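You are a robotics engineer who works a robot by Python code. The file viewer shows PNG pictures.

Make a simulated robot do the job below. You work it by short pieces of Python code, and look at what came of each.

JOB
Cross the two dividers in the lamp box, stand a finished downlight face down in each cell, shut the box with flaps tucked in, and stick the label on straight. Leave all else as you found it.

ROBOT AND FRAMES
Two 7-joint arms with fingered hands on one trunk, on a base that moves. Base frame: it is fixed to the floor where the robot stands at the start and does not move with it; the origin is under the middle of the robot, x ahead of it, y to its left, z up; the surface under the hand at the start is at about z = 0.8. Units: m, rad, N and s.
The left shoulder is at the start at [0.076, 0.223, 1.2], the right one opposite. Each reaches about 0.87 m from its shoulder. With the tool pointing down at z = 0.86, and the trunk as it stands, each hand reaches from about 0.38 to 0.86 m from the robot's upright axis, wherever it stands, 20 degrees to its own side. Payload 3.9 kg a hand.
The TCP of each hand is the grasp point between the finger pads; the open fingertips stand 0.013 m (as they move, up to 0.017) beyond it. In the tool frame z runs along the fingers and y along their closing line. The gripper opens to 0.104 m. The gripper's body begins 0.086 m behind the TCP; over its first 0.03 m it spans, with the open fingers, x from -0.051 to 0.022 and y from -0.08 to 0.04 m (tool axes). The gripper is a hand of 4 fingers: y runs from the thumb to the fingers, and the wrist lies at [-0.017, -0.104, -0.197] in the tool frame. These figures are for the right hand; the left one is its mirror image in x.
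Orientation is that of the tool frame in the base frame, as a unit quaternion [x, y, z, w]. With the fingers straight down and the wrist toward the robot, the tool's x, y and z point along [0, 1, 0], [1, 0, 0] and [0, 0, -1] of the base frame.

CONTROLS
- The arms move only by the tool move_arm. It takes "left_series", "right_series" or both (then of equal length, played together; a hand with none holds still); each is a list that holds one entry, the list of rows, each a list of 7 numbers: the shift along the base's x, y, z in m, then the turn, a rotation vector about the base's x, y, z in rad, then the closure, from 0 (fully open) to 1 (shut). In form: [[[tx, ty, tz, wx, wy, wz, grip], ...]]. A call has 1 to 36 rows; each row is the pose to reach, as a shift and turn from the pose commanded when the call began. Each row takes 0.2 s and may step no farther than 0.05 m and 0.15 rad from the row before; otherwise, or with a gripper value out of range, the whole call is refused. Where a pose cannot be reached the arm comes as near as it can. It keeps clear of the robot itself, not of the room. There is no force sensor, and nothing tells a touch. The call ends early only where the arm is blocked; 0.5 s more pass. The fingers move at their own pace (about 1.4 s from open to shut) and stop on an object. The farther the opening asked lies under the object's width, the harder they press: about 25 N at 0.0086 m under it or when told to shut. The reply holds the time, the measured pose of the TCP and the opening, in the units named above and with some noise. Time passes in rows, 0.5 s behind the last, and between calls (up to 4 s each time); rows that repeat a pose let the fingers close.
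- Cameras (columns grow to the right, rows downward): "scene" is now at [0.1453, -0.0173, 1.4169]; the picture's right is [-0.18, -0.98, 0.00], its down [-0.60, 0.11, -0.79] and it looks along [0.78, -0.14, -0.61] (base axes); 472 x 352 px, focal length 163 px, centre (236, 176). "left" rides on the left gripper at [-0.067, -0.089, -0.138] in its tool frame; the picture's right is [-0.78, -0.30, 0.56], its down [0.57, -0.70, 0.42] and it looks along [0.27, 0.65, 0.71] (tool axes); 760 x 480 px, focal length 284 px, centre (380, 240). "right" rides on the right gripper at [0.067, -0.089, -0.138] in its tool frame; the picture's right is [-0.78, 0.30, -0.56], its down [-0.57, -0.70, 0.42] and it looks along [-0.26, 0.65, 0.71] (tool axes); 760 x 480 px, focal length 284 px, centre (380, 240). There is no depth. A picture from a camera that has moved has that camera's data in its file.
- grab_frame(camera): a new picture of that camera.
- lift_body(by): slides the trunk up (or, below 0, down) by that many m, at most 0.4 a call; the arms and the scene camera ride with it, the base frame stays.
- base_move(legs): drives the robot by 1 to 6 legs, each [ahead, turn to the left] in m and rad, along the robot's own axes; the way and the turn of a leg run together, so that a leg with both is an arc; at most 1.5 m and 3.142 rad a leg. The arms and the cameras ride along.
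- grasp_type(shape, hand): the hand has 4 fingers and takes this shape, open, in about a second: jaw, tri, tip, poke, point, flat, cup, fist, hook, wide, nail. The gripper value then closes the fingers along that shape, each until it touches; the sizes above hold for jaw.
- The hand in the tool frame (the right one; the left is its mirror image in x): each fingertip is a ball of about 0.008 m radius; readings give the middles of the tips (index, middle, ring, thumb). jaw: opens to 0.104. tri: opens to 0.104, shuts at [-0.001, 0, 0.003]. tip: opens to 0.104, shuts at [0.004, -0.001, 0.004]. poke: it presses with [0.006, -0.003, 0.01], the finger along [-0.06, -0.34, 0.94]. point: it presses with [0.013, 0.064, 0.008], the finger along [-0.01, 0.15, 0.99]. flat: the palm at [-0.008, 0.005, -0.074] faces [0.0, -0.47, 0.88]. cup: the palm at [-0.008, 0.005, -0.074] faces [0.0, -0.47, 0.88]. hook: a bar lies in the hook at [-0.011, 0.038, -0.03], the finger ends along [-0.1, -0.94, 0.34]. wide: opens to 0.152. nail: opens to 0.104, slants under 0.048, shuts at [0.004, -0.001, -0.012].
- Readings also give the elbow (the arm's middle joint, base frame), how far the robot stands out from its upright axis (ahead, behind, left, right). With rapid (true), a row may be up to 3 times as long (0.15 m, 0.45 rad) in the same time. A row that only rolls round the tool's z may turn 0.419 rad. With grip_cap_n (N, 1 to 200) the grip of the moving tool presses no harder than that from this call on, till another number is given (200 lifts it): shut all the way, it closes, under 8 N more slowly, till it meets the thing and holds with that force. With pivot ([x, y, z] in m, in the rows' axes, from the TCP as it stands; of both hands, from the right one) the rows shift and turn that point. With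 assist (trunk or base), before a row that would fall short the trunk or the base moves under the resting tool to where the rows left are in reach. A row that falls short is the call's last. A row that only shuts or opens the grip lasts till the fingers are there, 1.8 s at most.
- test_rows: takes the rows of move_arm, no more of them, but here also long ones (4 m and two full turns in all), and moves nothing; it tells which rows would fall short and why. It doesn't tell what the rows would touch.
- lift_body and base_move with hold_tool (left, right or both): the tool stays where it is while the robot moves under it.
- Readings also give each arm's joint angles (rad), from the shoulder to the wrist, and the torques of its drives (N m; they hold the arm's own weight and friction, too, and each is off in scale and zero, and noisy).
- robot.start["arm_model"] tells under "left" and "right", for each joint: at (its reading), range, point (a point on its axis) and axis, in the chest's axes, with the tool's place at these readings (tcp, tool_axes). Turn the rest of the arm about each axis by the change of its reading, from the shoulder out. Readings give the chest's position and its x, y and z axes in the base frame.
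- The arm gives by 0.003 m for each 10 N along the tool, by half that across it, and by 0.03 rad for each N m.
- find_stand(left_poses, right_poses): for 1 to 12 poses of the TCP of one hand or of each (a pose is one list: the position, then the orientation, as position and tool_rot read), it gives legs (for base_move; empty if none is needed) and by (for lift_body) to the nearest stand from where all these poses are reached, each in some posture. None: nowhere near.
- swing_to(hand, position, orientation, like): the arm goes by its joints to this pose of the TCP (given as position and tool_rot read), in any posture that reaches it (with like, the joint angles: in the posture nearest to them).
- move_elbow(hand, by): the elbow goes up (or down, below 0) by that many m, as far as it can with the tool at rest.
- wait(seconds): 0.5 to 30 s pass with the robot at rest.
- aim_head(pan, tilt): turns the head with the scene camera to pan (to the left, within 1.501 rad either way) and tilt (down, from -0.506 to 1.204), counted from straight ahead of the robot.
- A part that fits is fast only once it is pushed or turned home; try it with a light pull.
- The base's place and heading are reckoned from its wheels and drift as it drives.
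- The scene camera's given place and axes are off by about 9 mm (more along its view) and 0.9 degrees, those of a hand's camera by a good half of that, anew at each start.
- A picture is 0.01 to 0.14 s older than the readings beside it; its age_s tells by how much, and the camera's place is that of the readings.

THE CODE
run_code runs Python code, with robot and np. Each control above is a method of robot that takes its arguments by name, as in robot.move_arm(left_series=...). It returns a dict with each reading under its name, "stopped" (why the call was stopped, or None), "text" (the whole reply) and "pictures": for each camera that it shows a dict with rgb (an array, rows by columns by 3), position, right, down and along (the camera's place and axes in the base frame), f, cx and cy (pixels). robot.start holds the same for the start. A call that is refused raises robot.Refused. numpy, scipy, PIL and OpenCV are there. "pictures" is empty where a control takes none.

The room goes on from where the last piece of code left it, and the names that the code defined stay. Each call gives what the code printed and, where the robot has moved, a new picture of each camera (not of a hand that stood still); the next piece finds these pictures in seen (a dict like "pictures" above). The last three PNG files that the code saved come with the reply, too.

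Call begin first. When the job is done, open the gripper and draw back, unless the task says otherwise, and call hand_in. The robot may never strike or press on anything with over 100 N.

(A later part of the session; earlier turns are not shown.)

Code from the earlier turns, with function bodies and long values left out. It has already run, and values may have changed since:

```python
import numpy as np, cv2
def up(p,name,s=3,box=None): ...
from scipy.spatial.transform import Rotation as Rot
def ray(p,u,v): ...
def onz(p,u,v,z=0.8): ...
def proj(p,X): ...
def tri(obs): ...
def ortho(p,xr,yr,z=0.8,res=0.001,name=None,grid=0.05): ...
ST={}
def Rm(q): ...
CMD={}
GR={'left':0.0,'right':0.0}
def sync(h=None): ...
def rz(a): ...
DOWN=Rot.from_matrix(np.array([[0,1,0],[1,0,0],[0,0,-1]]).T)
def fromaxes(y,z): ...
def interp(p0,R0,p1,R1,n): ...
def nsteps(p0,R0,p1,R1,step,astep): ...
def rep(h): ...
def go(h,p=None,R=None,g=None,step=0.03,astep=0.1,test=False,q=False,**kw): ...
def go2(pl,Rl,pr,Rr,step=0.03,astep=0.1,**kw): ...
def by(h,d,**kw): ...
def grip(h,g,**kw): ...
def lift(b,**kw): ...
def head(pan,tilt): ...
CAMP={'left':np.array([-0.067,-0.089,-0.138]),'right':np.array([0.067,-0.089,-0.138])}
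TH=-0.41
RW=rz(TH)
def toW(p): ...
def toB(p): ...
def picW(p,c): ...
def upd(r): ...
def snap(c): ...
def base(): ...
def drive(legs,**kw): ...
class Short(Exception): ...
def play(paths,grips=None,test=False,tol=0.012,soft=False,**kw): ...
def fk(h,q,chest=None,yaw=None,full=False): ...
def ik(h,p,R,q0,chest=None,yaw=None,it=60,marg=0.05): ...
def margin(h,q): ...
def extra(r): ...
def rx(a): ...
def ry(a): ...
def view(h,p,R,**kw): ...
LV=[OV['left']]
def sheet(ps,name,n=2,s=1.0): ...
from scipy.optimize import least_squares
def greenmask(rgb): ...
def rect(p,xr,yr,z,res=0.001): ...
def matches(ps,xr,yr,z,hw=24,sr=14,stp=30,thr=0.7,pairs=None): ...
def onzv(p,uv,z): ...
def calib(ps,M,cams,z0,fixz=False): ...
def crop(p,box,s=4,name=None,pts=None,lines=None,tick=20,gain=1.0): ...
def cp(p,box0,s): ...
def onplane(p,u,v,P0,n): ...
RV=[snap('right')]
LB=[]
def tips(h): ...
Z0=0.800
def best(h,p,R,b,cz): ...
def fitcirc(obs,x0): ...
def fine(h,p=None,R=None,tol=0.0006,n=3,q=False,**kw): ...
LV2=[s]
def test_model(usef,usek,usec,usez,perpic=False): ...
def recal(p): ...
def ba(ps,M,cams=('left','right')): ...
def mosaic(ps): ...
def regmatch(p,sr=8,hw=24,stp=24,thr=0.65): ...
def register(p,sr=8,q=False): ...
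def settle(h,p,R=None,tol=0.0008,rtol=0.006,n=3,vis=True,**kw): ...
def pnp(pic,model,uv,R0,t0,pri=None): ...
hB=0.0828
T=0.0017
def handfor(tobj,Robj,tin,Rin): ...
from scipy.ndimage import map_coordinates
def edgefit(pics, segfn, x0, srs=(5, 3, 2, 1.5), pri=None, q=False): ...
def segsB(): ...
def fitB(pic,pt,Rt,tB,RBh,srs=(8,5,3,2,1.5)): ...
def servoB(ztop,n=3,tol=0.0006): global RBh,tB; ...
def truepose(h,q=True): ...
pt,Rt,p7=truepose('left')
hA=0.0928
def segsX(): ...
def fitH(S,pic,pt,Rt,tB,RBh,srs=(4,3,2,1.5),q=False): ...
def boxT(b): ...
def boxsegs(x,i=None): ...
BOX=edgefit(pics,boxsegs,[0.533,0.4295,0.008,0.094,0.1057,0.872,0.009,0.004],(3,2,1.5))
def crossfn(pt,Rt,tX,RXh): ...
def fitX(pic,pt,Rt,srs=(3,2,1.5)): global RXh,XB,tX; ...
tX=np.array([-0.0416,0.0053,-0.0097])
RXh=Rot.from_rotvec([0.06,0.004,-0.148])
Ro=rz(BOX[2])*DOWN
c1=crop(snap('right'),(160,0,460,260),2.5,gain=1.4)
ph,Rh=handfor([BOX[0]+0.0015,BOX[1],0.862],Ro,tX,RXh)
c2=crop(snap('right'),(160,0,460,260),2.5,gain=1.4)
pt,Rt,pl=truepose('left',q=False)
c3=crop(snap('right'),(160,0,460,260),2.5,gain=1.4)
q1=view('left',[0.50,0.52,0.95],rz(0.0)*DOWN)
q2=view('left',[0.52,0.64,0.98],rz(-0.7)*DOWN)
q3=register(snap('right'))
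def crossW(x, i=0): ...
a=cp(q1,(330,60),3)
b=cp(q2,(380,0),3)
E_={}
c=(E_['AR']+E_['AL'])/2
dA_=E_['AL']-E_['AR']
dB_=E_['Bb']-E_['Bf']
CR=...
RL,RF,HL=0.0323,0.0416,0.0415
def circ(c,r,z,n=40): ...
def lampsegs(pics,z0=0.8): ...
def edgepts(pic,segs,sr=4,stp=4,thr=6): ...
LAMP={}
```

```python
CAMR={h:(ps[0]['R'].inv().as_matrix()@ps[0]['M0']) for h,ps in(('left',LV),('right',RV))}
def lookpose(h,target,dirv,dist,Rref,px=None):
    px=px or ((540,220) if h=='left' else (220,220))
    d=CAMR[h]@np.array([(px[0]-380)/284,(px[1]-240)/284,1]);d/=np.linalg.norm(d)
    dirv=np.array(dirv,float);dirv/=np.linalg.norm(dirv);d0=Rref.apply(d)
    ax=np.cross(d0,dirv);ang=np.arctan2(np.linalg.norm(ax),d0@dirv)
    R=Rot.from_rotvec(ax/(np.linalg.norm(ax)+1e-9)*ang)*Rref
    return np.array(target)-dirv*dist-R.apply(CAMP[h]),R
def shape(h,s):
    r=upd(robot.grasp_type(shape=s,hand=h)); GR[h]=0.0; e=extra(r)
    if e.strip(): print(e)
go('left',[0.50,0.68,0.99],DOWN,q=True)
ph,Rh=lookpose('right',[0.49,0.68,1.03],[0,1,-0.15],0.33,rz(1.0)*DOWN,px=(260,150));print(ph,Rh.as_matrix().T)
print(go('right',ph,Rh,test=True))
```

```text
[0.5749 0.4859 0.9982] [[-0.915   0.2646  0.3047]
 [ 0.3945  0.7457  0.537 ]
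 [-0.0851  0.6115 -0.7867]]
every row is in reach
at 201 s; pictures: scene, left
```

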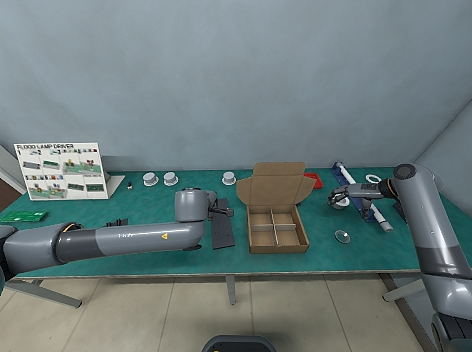

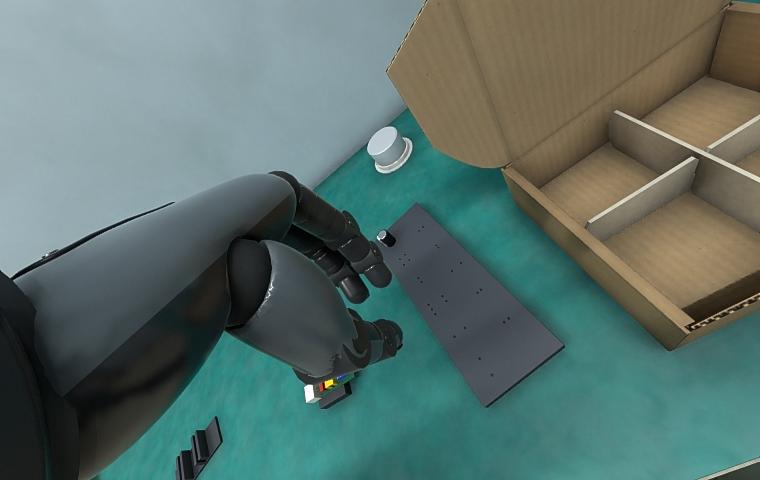

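```python
go('left',[0.48,0.70,1.0],DOWN,q=True)
grip('right',0.9)
ph,Rh=lookpose('right',[0.47,0.70,1.04],[0.2,1,-0.15],0.30,rz(1.0)*DOWN,px=(260,150));print(ph,Rh.as_matrix().T)
go('right',[0.49,0.25,1.0],q=True)
t=go('right',ph,Rh,test=True);print(t)
go('right',ph,Rh)
ims=[];HS={}
for s in('jaw','tri','tip'):
    shape('left',s); grip('left',0.37); upd(robot.wait(seconds=0.5))
    print(s,ST['left_width'],ST['left_fingertips'])
    p=snap('right');HS[s]=(p,ST['left_position'].copy(),Rm(ST['left_tool_rot']))
    ims.append(crop(p,(160,40,360,240),3.5,gain=1.6,pts=tips('left')))
    ims.append(crop(snap('left'),(220,150,460,430),2.5,gain=1.6,pts=tips('left')))
sheet(ims[0::2]+ims[1::2],'a.png',3)
```

```text
right pos [0.5301 0.1703 0.9697] err mm [ 0.1  0.3 -0.3] roterr [-0.     0.    -0.003] w 0.0104 t 204.8
[0.5265 0.5224 1.0117] [[-0.876   0.4309  0.2168]
 [ 0.4714  0.6698  0.5737]
 [ 0.102   0.6047 -0.7899]]
every row is in reach
right pos [0.5271 0.5232 1.0123] err mm [0.6 0.8 0.6] roterr [ 0.006  0.001 -0.004] w 0.0106 t 208.6
left pos [0.4787 0.7007 0.9984] err mm [-1.3  0.7 -1.6] roterr [-0.002 -0.006 -0.008] w 0.0658 t 210.6
jaw 0.0653 [[-0.0109, 0.0409, 0.0044], [0.0106, 0.0414, 0.0041], [0.0332, 0.0413, 0.0004], [-0.0003, -0.0413, 0.0029]]
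left pos [0.4787 0.7007 0.9984] err mm [-1.3  0.7 -1.6] roterr [-0.002 -0.006 -0.008] w 0.066 t 213.5
tri 0.0673 [[-0.0106, 0.0401, 0.0039], [0.0111, 0.0408, 0.0039], [0.03, -0.0069, -0.0544], [0.0003, -0.0412, 0.0028]]
left pos [0.4787 0.7007 0.9983] err mm [-1.3  0.7 -1.7] roterr [-0.002 -0.006 -0.008] w 0.067 t 216.4
tip 0.0668 [[-0.0096, 0.0388, 0.0046], [0.01, -0.0038, -0.046], [0.03, -0.0069, -0.0544], [0.0, -0.0409, 0.0029]]
at 217 s; pictures: scene, right, left
```

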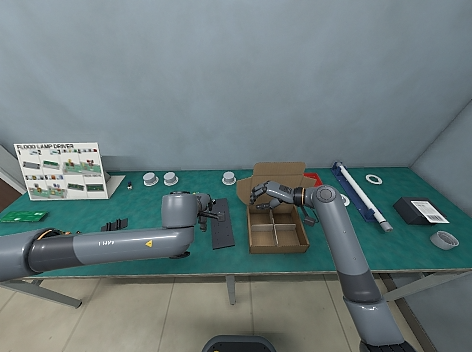

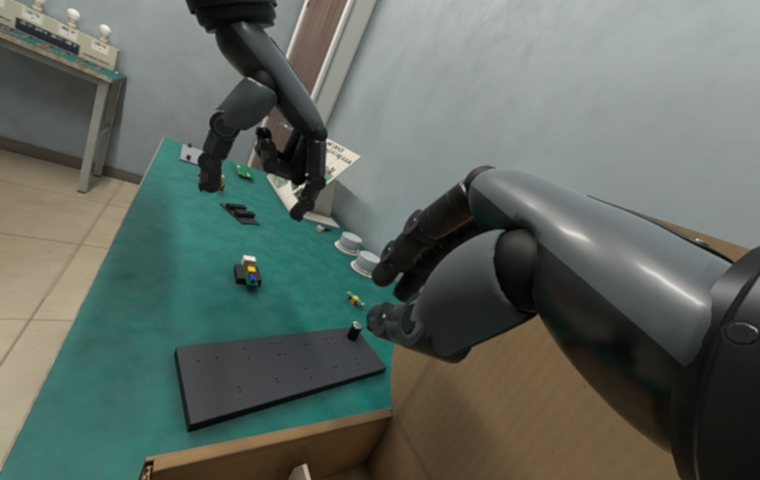

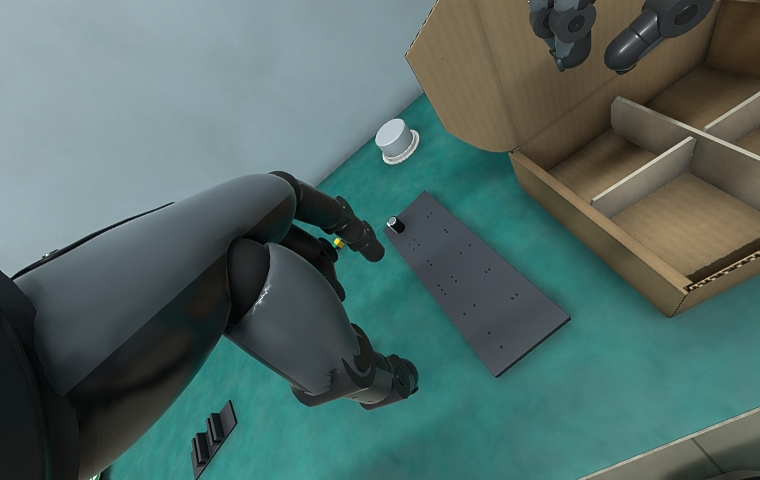

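```python
def planeview(p,o,ex,ey,xr,yr,res=0.0003,grid=0.01,gain=1.6):
    xs=np.arange(xr[0],xr[1],res);ys=np.arange(yr[0],yr[1],res);X,Y=np.meshgrid(xs,ys)
    Pw=np.array(o)+X[...,None]*np.array(ex)+Y[...,None]*np.array(ey)
    uv=proj(p,Pw).astype(np.float32)
    im=cv2.remap(p['rgb'],uv[...,0]-0.5,uv[...,1]-0.5,cv2.INTER_CUBIC)
    im=np.ascontiguousarray(np.clip(255*(im/255.)**(1/gain),0,255).astype(np.uint8))
    if grid:
        for x in np.arange(np.ceil(xr[0]/grid)*grid,xr[1],grid):
            c=min(int(round((x-xr[0])/res)),im.shape[1]-1);im[::6,c]=(255,255,0);cv2.putText(im,'%d'%round(x*1000),(c+2,10),0,0.35,(255,255,0))
        for y in np.arange(np.ceil(yr[0]/grid)*grid,yr[1],grid):
            r=min(int(round((y-yr[0])/res)),im.shape[0]-1);im[r,::6]=(255,255,0);cv2.putText(im,'%d'%round(y*1000),(0,r-2),0,0.35,(255,255,0))
    return im
v=[planeview(p,t+R.apply([-0.005,0,0]),R.apply([0,1,0]),R.apply([0,0,1]),(-0.11,0.08),(-0.18,0.03)) for p,t,R in HS.values()]
sheet(v,'a.png',3)
```

```text
at 217 s; pictures: a.png
```

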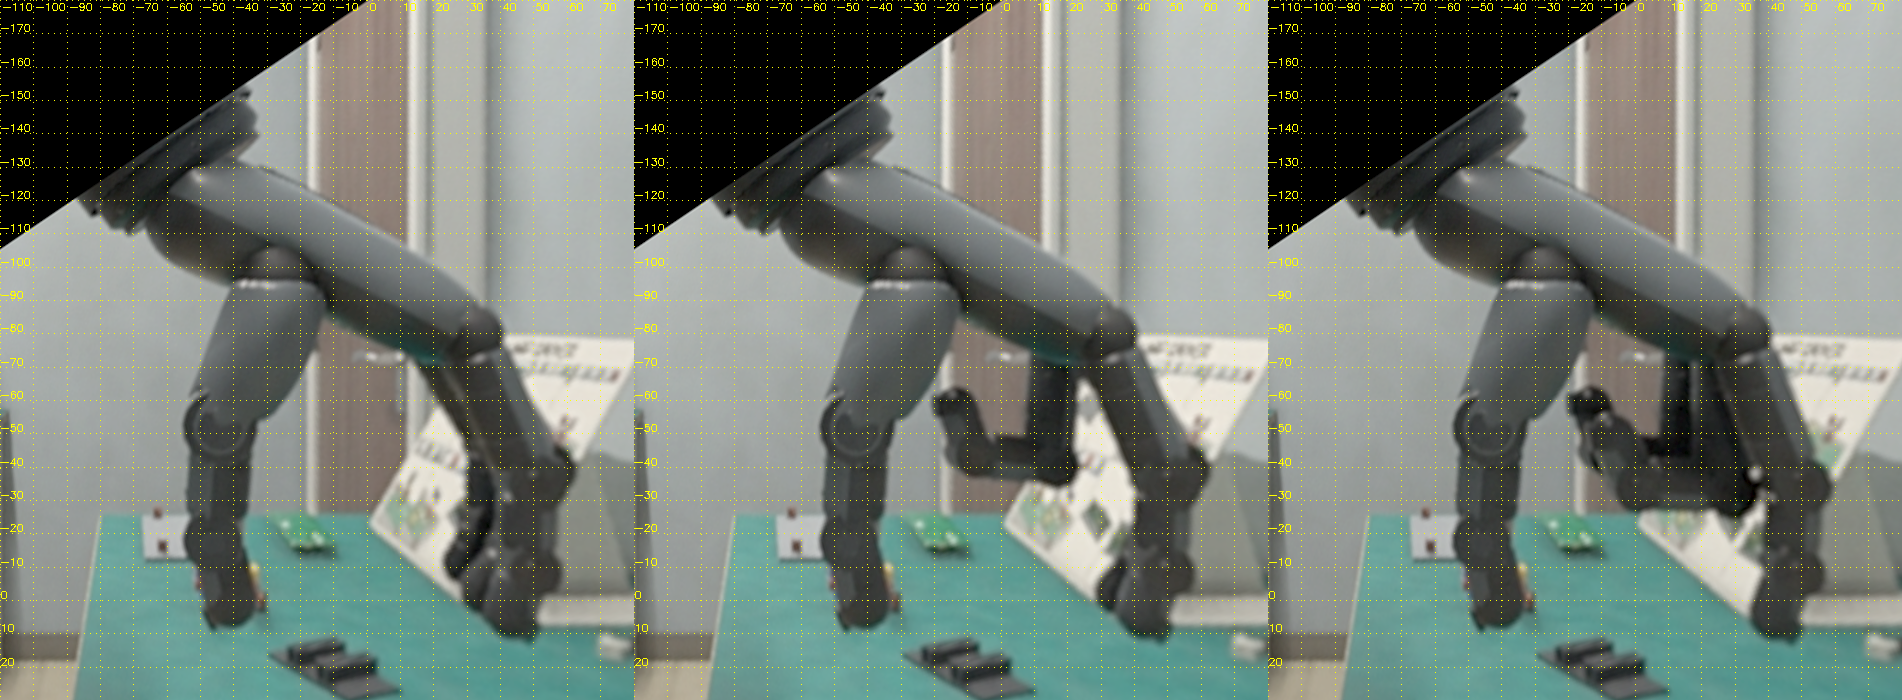

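```python
TB=np.zeros(3)
def toWp(p): return RW.inv().apply(np.array(p,float)-TB)
def toBp(p): return RW.apply(np.array(p,float))+TB
def picW(p,c):
    q=dict(p); q['cam']=c
    q['p0']=toWp(p['position']); M=np.stack([toW(p[k]) for k in('right','down','along')],1)
    q['M0']=Rot.from_matrix(M).as_matrix()
    if c!='scene': q['tcp']=ST[c+'_position'].copy(); q['R']=Rm(ST[c+'_tool_rot'])
    return recal(q)
def upd(r):
    for k,v in r.items():
        if k in('pictures','text'): continue
        if k.endswith('_position') or k.endswith('_elbow') or k=='chest position': v=toWp(v)
        elif k.endswith('_tool_rot'): v=(RW.inv()*Rm(v)).as_quat()
        ST[k]=v
    return r
def base():
    x,y,h=ST['robot x, y, heading']; w=toWp([x,y,0]); return np.array([w[0],w[1],h-TH])
def reloc(cams=('left','right'),srs=(30,6)):
    global RW,TB,TH
    for sr in srs:
        A=[];Bq=[]
        for c in cams:
            p=snap(c);Xs,uv=regmatch(p,sr,thr=0.7)
            if len(Xs): A.append(onzv(p,uv,Z0));Bq.append(Xs)
        A=np.vstack(A);Bq=np.vstack(Bq);c0=A.mean(0);d0=np.median(Bq-A,0)
        f=lambda x:np.r_[((rz(x[2]).apply(A-c0)+c0+[x[0],x[1],0]-Bq)[:,:2]*1000).ravel(),x[2]/0.02]
        s=least_squares(f,[d0[0],d0[1],0],loss='cauchy',x_scale=0.01);x=s.x
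        print('reloc n',[len(A)],'shift mm',np.round(x[:2]*1000,1),'yaw',round(x[2],4),'med',np.round(np.median(abs(f(x))),2))
        # new W = Rc*(oldW-c0)+c0+t
        Rc=rz(x[2]);t=c0+[x[0],x[1],0]-Rc.apply(c0)
        RWn=RW*Rc.inv();TB=TB-RWn.apply(t);RW=RWn;TH=TH-x[2]
        for h in CMD: CMD[h]=(Rc.apply(CMD[h][0])+t,Rc*CMD[h][1])
        upd(robot.wait(seconds=0.5))
    print('base',base())
go('right',[0.49,0.28,1.02],rz(0.6)*DOWN,q=True);go('right',[0.5,0.12,1.02],rz(0.0)*DOWN,q=True)
CELL={'RL':np.array([0.5829,0.4845]),'RR':np.array([0.5835,0.3771]),'FL':np.array([0.4864,0.4845]),'FR':np.array([0.487,0.3774])}
def arm_pts(h,q,b,cz):
    p,R,pts,axs=fk(h,q,np.array([b[0],b[1],cz]),b[2],True);return pts
P3=lambda xy,z:[xy[0],xy[1],z]
for b in [(0.08,0.59,0),(0.1,0.59,-0.3),(0.1,0.5,0),(0.1,0.4,0),(0.1,0.4,-0.3),(0.1,0.3,0)]:
    for cz in(1.22,1.32):
        o=[best('left',p,R,b,cz) for p,R in [(P3(LAMP[3],0.838),DOWN),(P3(LAMP[3],0.838),rz(-0.4)*DOWN),(P3(LAMP[3],0.95),rz(-0.4)*DOWN),(P3(CELL['RL'],0.84),rz(1.0)*DOWN),(P3(CELL['RL'],0.93),rz(1.0)*DOWN),(P3(CELL['RR'],0.84),rz(1.0)*DOWN),(P3(CELL['RR'],0.93),rz(1.0)*DOWN)]]
        print(b,cz,[float(round(m,2)) for m,q in o],o[3][1])
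```

```text
(0.08, 0.59, 0) 1.22 [-1.0, -1.0, 0.61, -1.0, 0.2, -1.0, -1.0] None
(0.08, 0.59, 0) 1.32 [-1.0, -1.0, -1.0, 0.15, -1.0, -1.0, -1.0] [ 0.7608 -0.2514 -1.2201  0.825   0.1399 -1.7125  2.2519]
(0.1, 0.59, -0.3) 1.22 [0.97, 1.07, 0.89, -1.0, -1.0, 0.17, 0.17] None
(0.1, 0.59, -0.3) 1.32 [0.76, 0.78, 1.08, 0.2, -1.0, 0.15, 0.15] [ 0.2786 -0.2037 -0.6506  1.1744 -0.565  -1.7981  2.0105]
(0.1, 0.5, 0) 1.22 [0.73, 0.67, 0.9, -1.0, 0.2, -1.0, 0.18] None
(0.1, 0.5, 0) 1.32 [-1.0, -1.0, 0.73, 0.25, -1.0, 0.15, -1.0] [ 0.3406 -0.1155 -0.9157  1.2185 -0.3945 -1.7596  1.9583]
(0.1, 0.4, 0) 1.22 [0.8, 0.64, 0.95, 0.21, 0.18, -1.0, 0.2] [ 0.0818 -0.1834 -0.5878  1.6632 -0.7757 -1.7932  1.4359]
(0.1, 0.4, 0) 1.32 [-1.0, -1.0, 0.7, 0.3, 0.22, 0.25, -1.0] [ 0.1811  0.0823 -0.8048  1.4866 -0.4413 -1.7121  1.8035]
(0.1, 0.4, -0.3) 1.22 [1.1, 1.16, 0.97, 0.19, -1.0, -1.0, -1.0] [-0.0984 -0.0991 -0.3833  1.91   -0.8004 -1.8208  1.4255]
(0.1, 0.4, -0.3) 1.32 [0.9, 0.8, 1.16, 0.27, 0.21, 0.17, -1.0] [-0.1651 -0.1337 -0.3343  1.6639 -0.819  -1.5573  1.5776]
(0.1, 0.3, 0) 1.22 [0.65, -1.0, 0.74, 0.3, 0.16, 0.21, 0.18] [-0.0024 -0.061  -0.4318  1.8378 -0.7026 -1.7102  1.2725]
(0.1, 0.3, 0) 1.32 [-1.0, -1.0, -1.0, 0.4, 0.32, 0.29, 0.21] [ 0.0473  0.2241 -0.6403  1.6494 -0.4368 -1.6058  1.6503]
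at 221 s; pictures: scene, right
```

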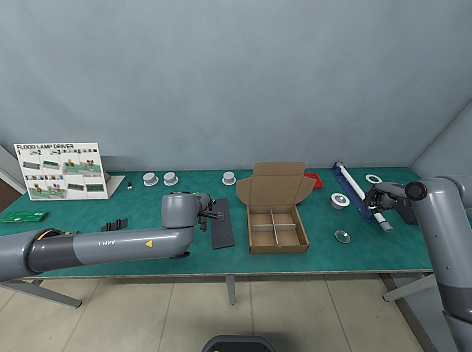

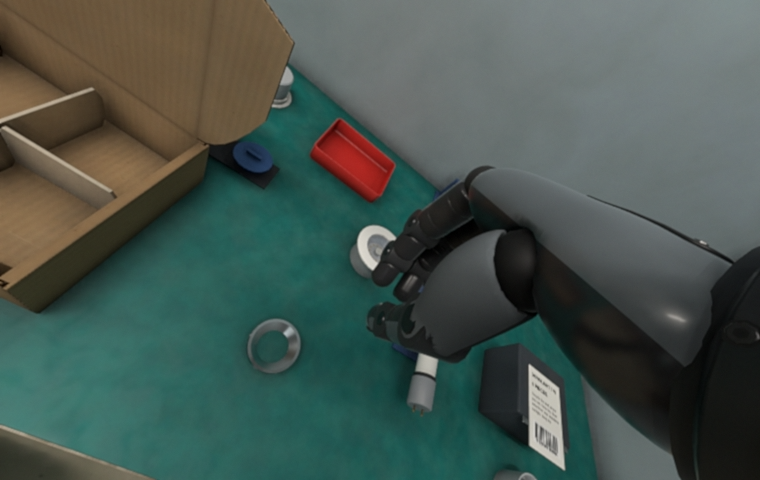

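```python
H=np.array([0.46,0.79])
for b in [(0.1,0.72,0),(0.1,0.72,-0.2),(0.1,0.72,0.2),(0.1,0.66,0),(0.02,0.72,0),(0.02,0.66,0)]:
    for cz in(1.2,1.3):
        o=[best('left',p,R,b,cz) for p,R in [(P3(LAMP[1],0.838),rz(0.2)*DOWN),(P3(LAMP[2],0.838),DOWN),(P3(LAMP[3],0.838),rz(-0.4)*DOWN),(P3(H,0.838),rz(-0.6)*DOWN),(P3(CELL['FL'],0.84),rz(-0.85)*DOWN),(P3(CELL['FL'],0.93),rz(-0.85)*DOWN)]]
        o2=[best('right',p,R,b,cz) for p,R in [(P3(H,0.838),rz(0.7)*DOWN),(P3(H,0.93),rz(0.7)*DOWN),(P3(CELL['RL'],0.84),rz(-1.0)*DOWN),(P3(CELL['RL'],0.93),rz(-1.0)*DOWN),(P3(CELL['RR'],0.84),rz(-1.0)*DOWN),(P3(CELL['RR'],0.93),rz(-1.0)*DOWN)]]
        print(b,cz,[float(round(m,2)) for m,q in o],[float(round(m,2)) for m,q in o2])
```

```text
(0.1, 0.72, 0) 1.2 [0.63, 0.84, -1.0, -1.0, 0.49, 0.51] [0.37, 0.23, 0.29, 0.16, 0.39, 0.2]
(0.1, 0.72, 0) 1.3 [-1.0, -1.0, -1.0, 0.35, 0.44, 0.49] [0.58, 0.39, 0.41, 0.32, 0.57, 0.42]
(0.1, 0.72, -0.2) 1.2 [0.99, 1.09, 0.65, -1.0, 0.64, 0.49] [0.45, 0.33, 0.31, 0.15, 0.41, 0.22]
(0.1, 0.72, -0.2) 1.3 [0.55, 0.81, -1.0, 0.26, 0.62, 0.66] [0.66, 0.47, 0.43, 0.34, 0.57, 0.43]
(0.1, 0.72, 0.2) 1.2 [-1.0, -1.0, -1.0, 0.24, 0.3, 0.28] [0.26, -1.0, 0.31, 0.15, 0.41, 0.22]
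(0.1, 0.72, 0.2) 1.3 [-1.0, -1.0, -1.0, 0.46, 0.25, 0.3] [0.49, 0.28, 0.42, 0.32, 0.6, 0.43]
(0.1, 0.66, 0) 1.2 [-1.0, 0.75, -1.0, -1.0, 0.6, 0.47] [0.48, 0.34, 0.23, 0.15, 0.33, 0.21]
(0.1, 0.66, 0) 1.3 [-1.0, -1.0, -1.0, 0.29, 0.61, 0.62] [0.7, 0.5, 0.33, 0.26, 0.48, 0.36]
(0.02, 0.72, 0) 1.2 [-1.0, -1.0, -1.0, 0.3, 0.48, 0.52] [0.48, 0.38, 0.33, 0.17, 0.44, 0.24]
(0.02, 0.72, 0) 1.3 [-1.0, -1.0, -1.0, 0.53, 0.39, 0.47] [0.71, 0.5, 0.46, 0.35, 0.6, 0.45]
(0.02, 0.66, 0) 1.2 [-1.0, -1.0, -1.0, 0.24, 0.65, 0.65] [0.63, 0.47, 0.28, 0.16, 0.37, 0.19]
(0.02, 0.66, 0) 1.3 [-1.0, -1.0, -1.0, 0.48, 0.57, 0.64] [0.69, 0.64, 0.4, 0.3, 0.52, 0.39]
at 221 s; pictures: none, as the robot has not moved
```

```python
def rob(v):
    b=base(); return rz(b[2]).apply([v[0],v[1],0])+[b[0],b[1],v[2]]
def setchest(z):
    d=z-ST['chest position'][2]
    if abs(d)>0.005: lift(d)
def travel(hands=('left','right')):
    b=base()
    for h in hands:
        s=1 if h=='left' else -1
        go(h,rob([0.47,0.33*s,ST['chest position'][2]-0.19]),rz(b[2]+0.15*s)*DOWN,q=True)
    setchest(1.38)
def wrap(a): return (a+np.pi)%(2*np.pi)-np.pi
def driveto(x,y,th,rev=False):
    b=base();d=np.array([x,y])-b[:2];L=np.linalg.norm(d)
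    if L>0.01:
        a=np.arctan2(d[1],d[0])+(np.pi if rev else 0)
        drive([[0,float(wrap(a-b[2]))],[float(-L if rev else L),0]])
    b=base(); drive([[0,float(wrap(th-b[2]))]])
shape('right','tip')
travel(); print(ST['left_position'],ST['right_position'],ST['left_elbow'],ST['right_elbow'])
driveto(0.09,0.72,-0.2)
```

```text
[0.4743 0.9114 1.1891] [0.4632 0.2519 1.1897] [0.0708 1.1041 1.368 ] [0.1118 0.2114 1.1396]
None base [0.088  0.7229 0.962 ] [0.541, 0.244, 0.583, 0.453]
None base [ 0.0867  0.7196 -0.203 ] [0.539, 0.244, 0.583, 0.453]
at 235 s; pictures: scene, right, left
```

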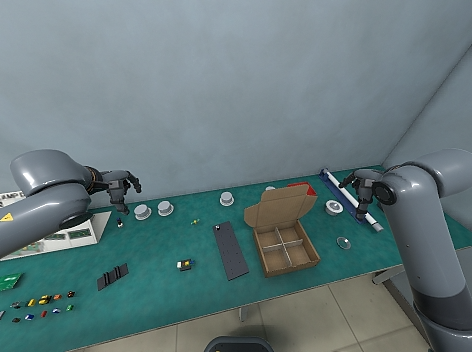

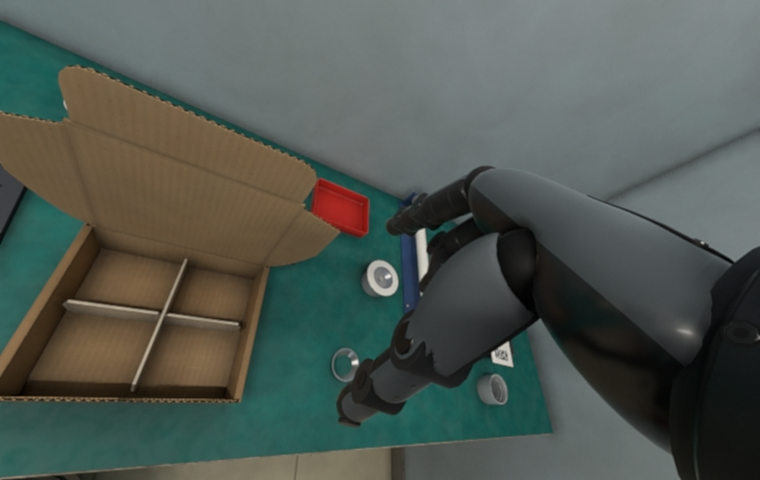

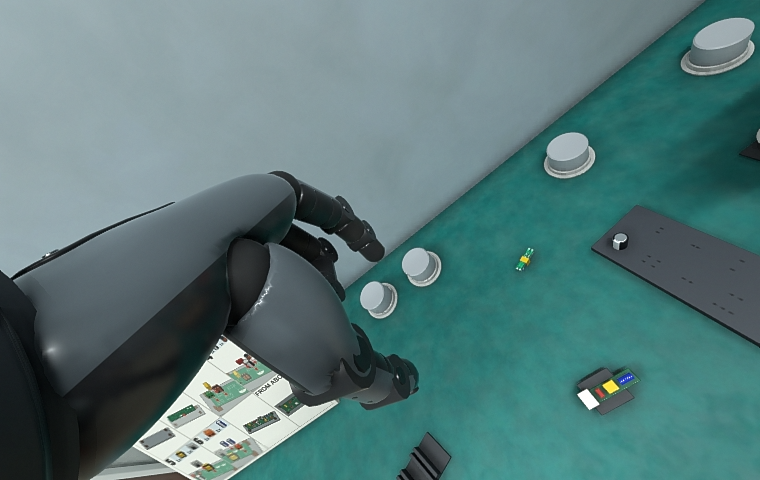

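```python
setchest(1.22)
reloc()
shape('left','tri');grip('left',0.15)
R2=rz(0.0)*DOWN
print(go('left',P3(LAMP[2],0.92),R2,test=True))
p=settle('left',P3(LAMP[2],0.92),R2,n=1)
print(ST['left_joint angles'],ST['left_elbow'])
LAMP[2]=edgefit([p],lampsegs([p]),LAMP[2],(3,2));print(LAMP[2])
crop(p,(280,150,620,450),3,'a.png',lines=lampsegs([p])(LAMP[2],0),gain=1.2)
```

```text
reloc n [210] shift mm [ 1.9 -0.3] yaw -0.0016 med 0.27
reloc n [209] shift mm [0.  0.1] yaw 0.0 med 0.25
base [ 0.0886  0.7202 -0.2045]
left pos [0.6189 0.9493 1.0291] err mm [ 2.3 -0.4 -1. ] roterr [-0.     0.003  0.   ] w 0.0892 t 247.8
every row is in reach
settled left [0.8766 0.989  0.9206] err mm [-0.7  0.1  0.6] rot [-0.004  0.001 -0.003] n 1
[0.724, 0.986, -0.677, 1.281, 0.845, -0.972, 0.609] [0.4303 1.0946 1.1225]
edgefit n 83 med 0.14 inl 0.98
[0.8759 0.9897]
at 252 s; pictures: scene, right, left, a.png
```

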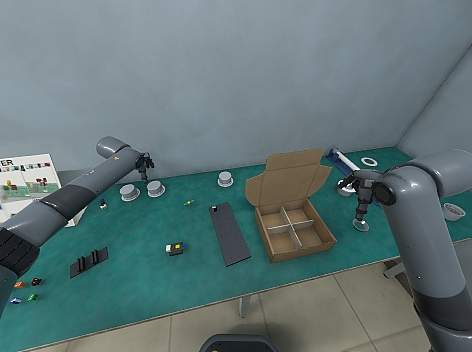

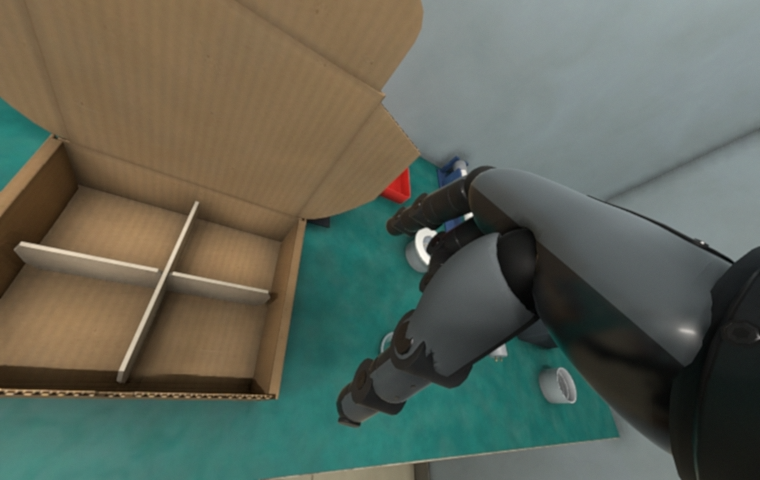

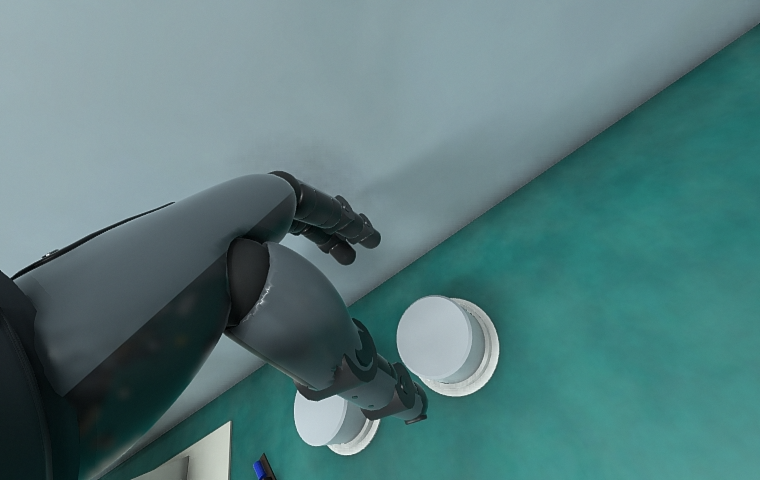

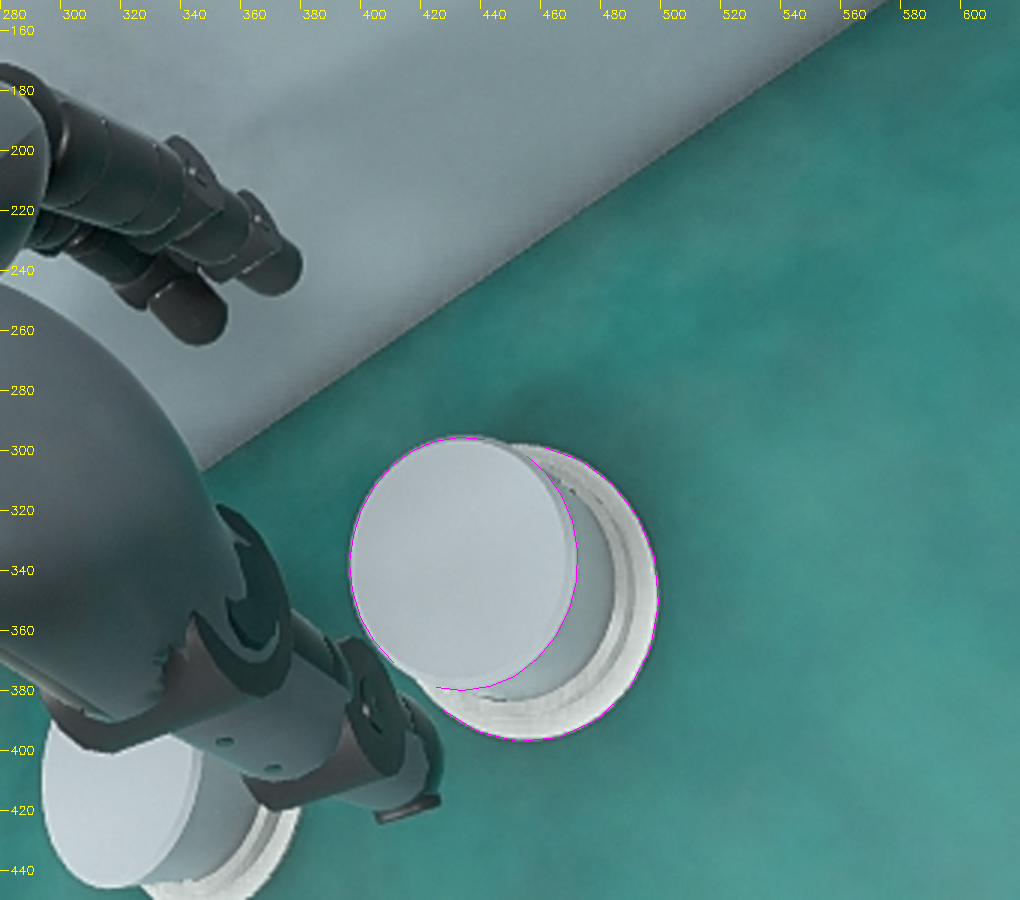

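```python
go('left',P3(LAMP[2]+[0.0005,0],0.833),step=0.015)
t0=np.array(ST['left_joint torques'])
grip('left',0.55,grip_cap_n=15);upd(robot.wait(seconds=0.5));print(ST['left_width'],ST['left_fingertips'])
by('left',[0,0,0.02],step=0.007)
by('left',[-0.02,0,0.07],step=0.015);print(ST['left_width'],ST['left_fingertips'])
```

```text
left pos [0.876  0.9878 0.8314] err mm [-0.4 -1.8 -1.6] roterr [-0.008  0.003 -0.002] w 0.0891 t 255.3
left pos [0.8755 0.9879 0.8316] err mm [-0.8 -1.8 -1.4] roterr [-0.006  0.002 -0.   ] w 0.056 t 256.8
0.0558 [[-0.0097, 0.0359, 0.0039], [0.0105, 0.0348, 0.0038], [0.03, -0.0059, -0.0634], [0.0001, -0.0381, 0.003]]
left pos [0.8753 0.9869 0.852 ] err mm [-1.  -2.8 -1. ] roterr [-0.006 -0.001 -0.   ] w 0.0554 t 258.4
left pos [0.8557 0.9876 0.9222] err mm [-0.6 -2.1 -0.8] roterr [-0.006 -0.001 -0.   ] w 0.0554 t 259.8
0.0554 [[-0.0097, 0.0359, 0.0039], [0.0105, 0.0348, 0.0038], [0.0297, -0.0048, -0.0645], [0.0001, -0.0381, 0.003]]
at 260 s; pictures: scene, left
```

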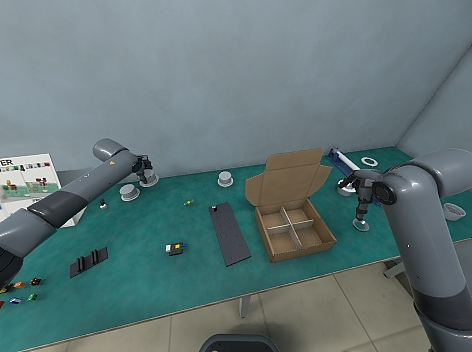

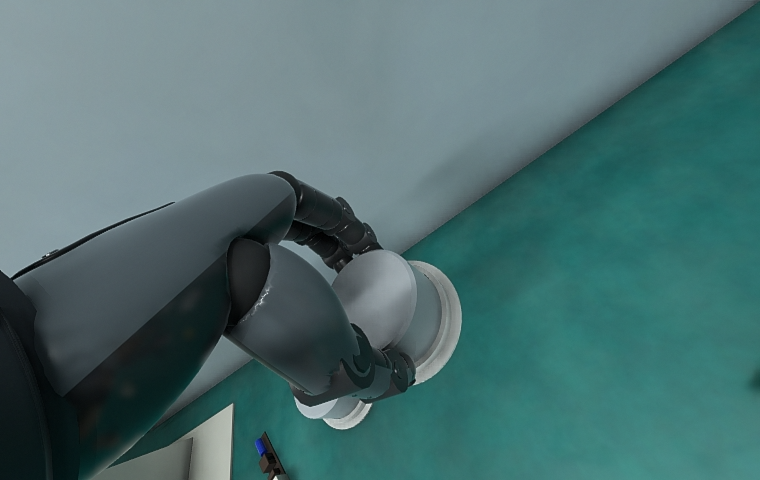

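```python
go('left',[0.62,0.92,1.0],rz(-0.2)*DOWN,q=True)
RI=rx(-1.0)*rz(-0.5)*DOWN
print(go('left',[0.55,0.82,1.08],RI,test=True))
go('left',[0.55,0.82,1.08],RI,step=0.025,astep=0.08)
face=CMD['left'][0]+RI.apply([0,0,0.033])
ph,Rh=lookpose('right',face,[0.35,1,0.1],0.27,rz(1.0)*DOWN,px=(260,150));print(ph,Rh.as_matrix().T)
grip('right',0.9)
go('right',[0.46,0.45,1.03],rz(0.5)*DOWN,q=True)
print(go('right',ph,Rh,test=True))
```

```text
every row is in reach
MSG: left hand out of reach, approached as far as the arm can: row 11 (row 11: joint 1, 4 at its end (1 is at the shoulder); short by 0.012 m and 0.07 rad)
STOPPED: None
left pos [0.571  0.8485 1.057 ] err mm [ 21.   28.5 -23. ] roterr [0.28  0.047 0.086] w 0.0554 t 266.5
Traceback (most recent call last):
  File "code55", line 5, in <module>
    go('left',[0.55,0.82,1.08],RI,step=0.025,astep=0.08)
    ~~^^^^^^^^^^^^^^^^^^^^^^^^^^^^^^^^^^^^^^^^^^^^^^^^^^
  File "code4", line 49, in go
    r=play({h:interp(p0,R0,p,R,n)},None if g is None else {h:g},test=test,**kw)
  File "code9", line 28, in play
    if not soft: raise Short()
                 ^^^^^^^^^^^^^
Short
at 267 s; pictures: scene, left
```

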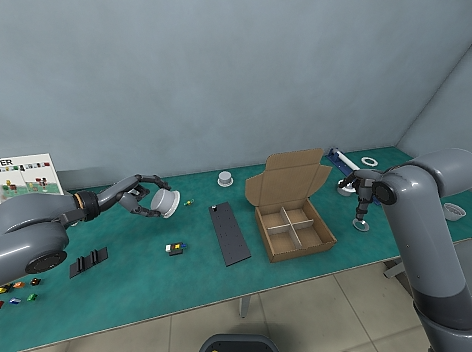

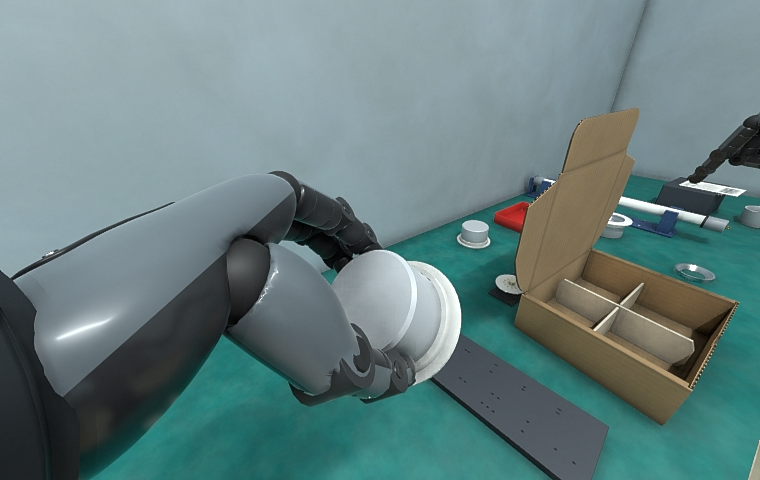

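```python
print(ST['left_joint angles'],ST['left_elbow'])
RI=CMD['left'][1];face=CMD['left'][0]+RI.apply([0,0,0.033]);print(face,RI.apply([0,0,1]))
ph,Rh=lookpose('right',face,[0.35,1,0.15],0.27,rz(1.0)*DOWN,px=(260,130));print(ph,Rh.as_matrix().T)
grip('right',0.9)
go('right',[0.46,0.45,1.03],rz(0.5)*DOWN,q=True)
t=go('right',ph,Rh,test=True);print(t)
if t.startswith('every'):
    p=view('right',ph,Rh);F2=crop(p,(190,70,330,190),6,'a.png',gain=1.5);print(ST['right_elbow'],ST['right_joint angles'])
```

```text
[-1.154, 1.602, 0.754, 2.513, 1.185, -0.098, 0.942] [0.2021 1.2121 1.2733]
[0.5722 0.8268 1.0322] [ 0.0346 -0.6578 -0.7524]
[0.6216 0.6793 0.9588] [[-0.8238  0.5188  0.2285]
 [ 0.4915  0.4529  0.7438]
 [ 0.2824  0.7251 -0.6281]]
right pos [0.4849 0.3012 1.0292] err mm [ 0.5 -1.4 -0.3] roterr [ 0.001  0.001 -0.   ] w 0.0116 t 271.1
MSG: right hand out of reach, approached as far as the arm can: row 6 (row 6: joint 4, 6 at its end (1 is at the shoulder); short by 0.008 m and 0.035 rad)
STOPPED: None
right pos [0.4696 0.3937 1.0294] err mm [  9.6 -56.3  -0.6] roterr [ 0.004 -0.001 -0.327] w 0.0097 t 272.8
Traceback (most recent call last):
  File "code56", line 6, in <module>
    go('right',[0.46,0.45,1.03],rz(0.5)*DOWN,q=True)
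    ~~^^^^^^^^^^^^^^^^^^^^^^^^^^^^^^^^^^^^^^^^^^^^^^
  File "code4", line 49, in go
    r=play({h:interp(p0,R0,p,R,n)},None if g is None else {h:g},test=test,**kw)
  File "code9", line 28, in play
    if not soft: raise Short()
                 ^^^^^^^^^^^^^
Short
at 273 s; pictures: scene, right
```

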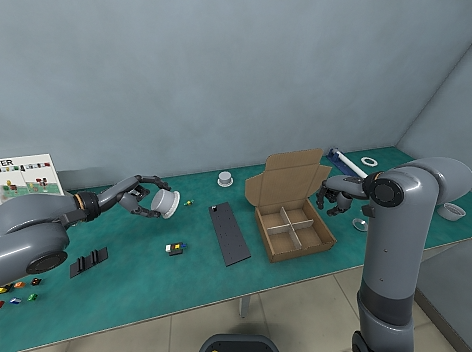

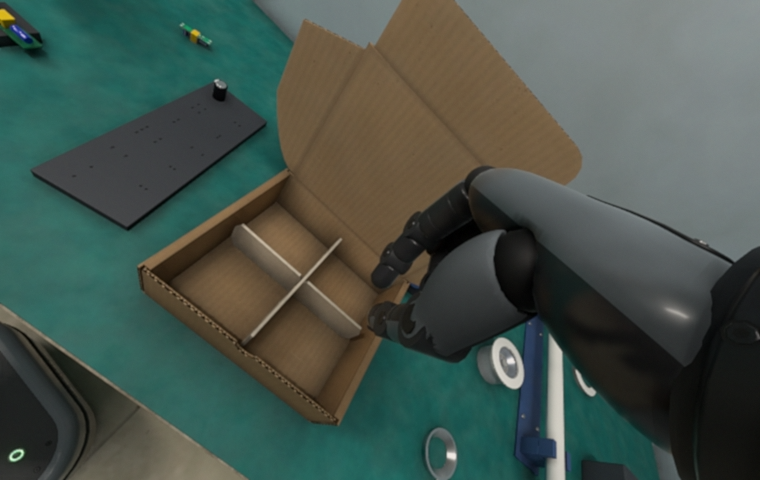

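```python
lift(0.11,hold_tool='right')
print(ST['left_position'],ST['right_position'],ST['right_joint angles'])
RI=CMD['left'][1];face=CMD['left'][0]+RI.apply([0,0,0.033])
ph,Rh=lookpose('right',face,[0.45,1,0.15],0.40,rz(1.0)*DOWN,px=(260,110));print(ph,Rh.as_matrix().T)
t=go('right',ph,Rh,test=True);print(t)
if t.startswith('every') and ph[0]<0.56:
    p=view('right',ph,Rh);F2=crop(p,(210,60,310,160),8,'a.png',gain=1.5);print(ST['right_elbow'],ST['right_joint angles'])
```

```text
[0.5706 0.8489 1.1661] [0.4701 0.3938 1.0277] [-0.148, 0.11, -0.003, 2.405, 0.332, -1.634, -0.237]
[0.5568 0.5529 1.0445] [[-0.7599  0.6171  0.2042]
 [ 0.5475  0.4384  0.7127]
 [ 0.3504  0.6534 -0.6711]]
every row is in reach
[0.1016 0.4253 1.0455] [-0.096, 0.232, -0.028, 2.087, 1.461, -1.1, -0.84]
at 278 s; pictures: scene, right, left, a.png
```

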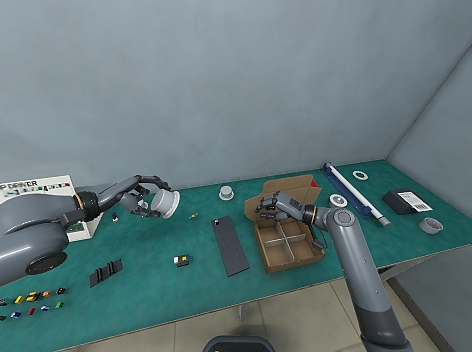

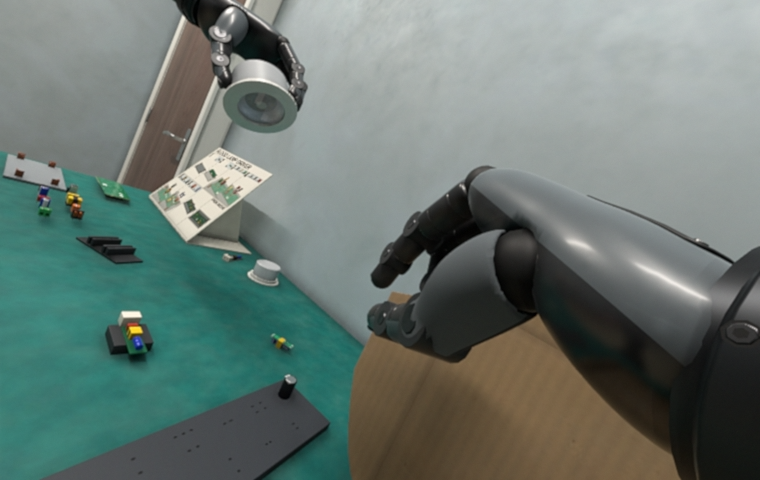

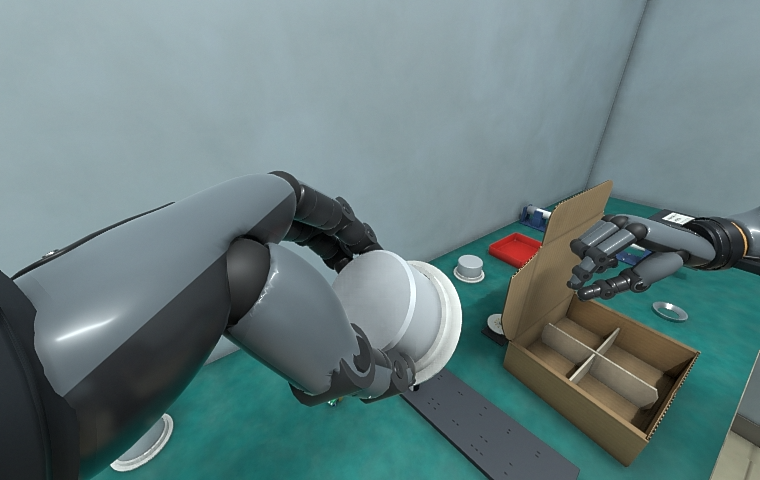

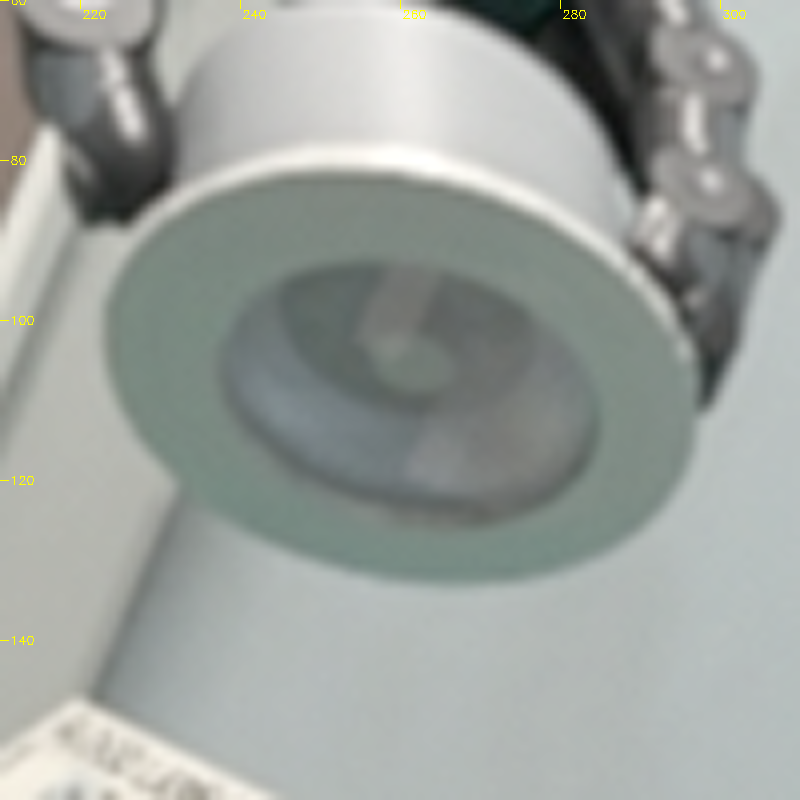

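```python
INS_R=(ph.copy(),Rh);INS_L=(CMD['left'][0].copy(),CMD['left'][1])
def goT(h,p=None,R=None,**kw):
    t=go(h,p,R,test=True,**{k:v for k,v in kw.items() if k in('step','astep')})
    if not t.startswith('every'):
        print(t); raise Short()
    return go(h,p,R,**{'q':True,**kw})
goT('right',[0.52,0.45,1.03],rz(0.3)*DOWN)
goT('left',[0.62,0.9,1.02],rz(-0.3)*DOWN,step=0.025,astep=0.08)
H=np.array([0.46,0.78])
goT('left',P3(H,0.90),rz(-0.6)*DOWN,step=0.02,astep=0.08)
print(ST['left_joint angles'],ST['left_elbow'],ST['left_width'])
def lampin(pic,pt,Rt,h,t0,z0):
    # fit lamp (centre of its top face + tilt) from its outline; t0 = guess of top centre in tool frame
    c0=pt+Rt.apply(t0)
    def fn(x,i=0):
        c=c0+x[:3];Rl=Rot.from_rotvec([x[3],x[4],0]);v=pic['position'][:2]-c[:2];a0=np.arctan2(v[1],v[0]);S=[]
        s=1 if h=='left' else -1
        for r,z,t0_,t1 in((RL-0.0008,0,1.9,3.3),(RL,-0.0015,0.2,1.5),(RF,-HL+0.001,0.0,1.7)):
            t=a0+s*np.linspace(t0_,t1,11);C=Rl.apply(np.c_[r*np.cos(t),r*np.sin(t),np.full(11,z)])+c
            S+=[[C[k],C[k+1]] for k in range(10)]
        return np.array(S)
    x=edgefit([pic],fn,np.zeros(5),(5,3,2),pri=[0.002,0.002,0.001,0.03,0.03])
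    return c0+x[:3],x[3:],fn(x)
pt,Rt,p=truepose('left');c,tl,S=lampin(p,pt,Rt,'left',[0,-0.001,-0.0095],0);print(c,tl,Rt.inv().apply(c-pt))
crop(p,(300,200,500,420),4,'a.png',lines=S)
```

```text
[-0.063, 1.091, -1.019, 2.344, -0.117, -0.909, 1.03] [0.2539 1.1685 1.1724] 0.0554
edgefit n 49 med 0.11 inl 1.0
[0.4613 0.7792 0.9092] [-0.0201  0.0109] [ 0.0004  0.0002 -0.0094]
at 286 s; pictures: scene, right, left, a.png
```

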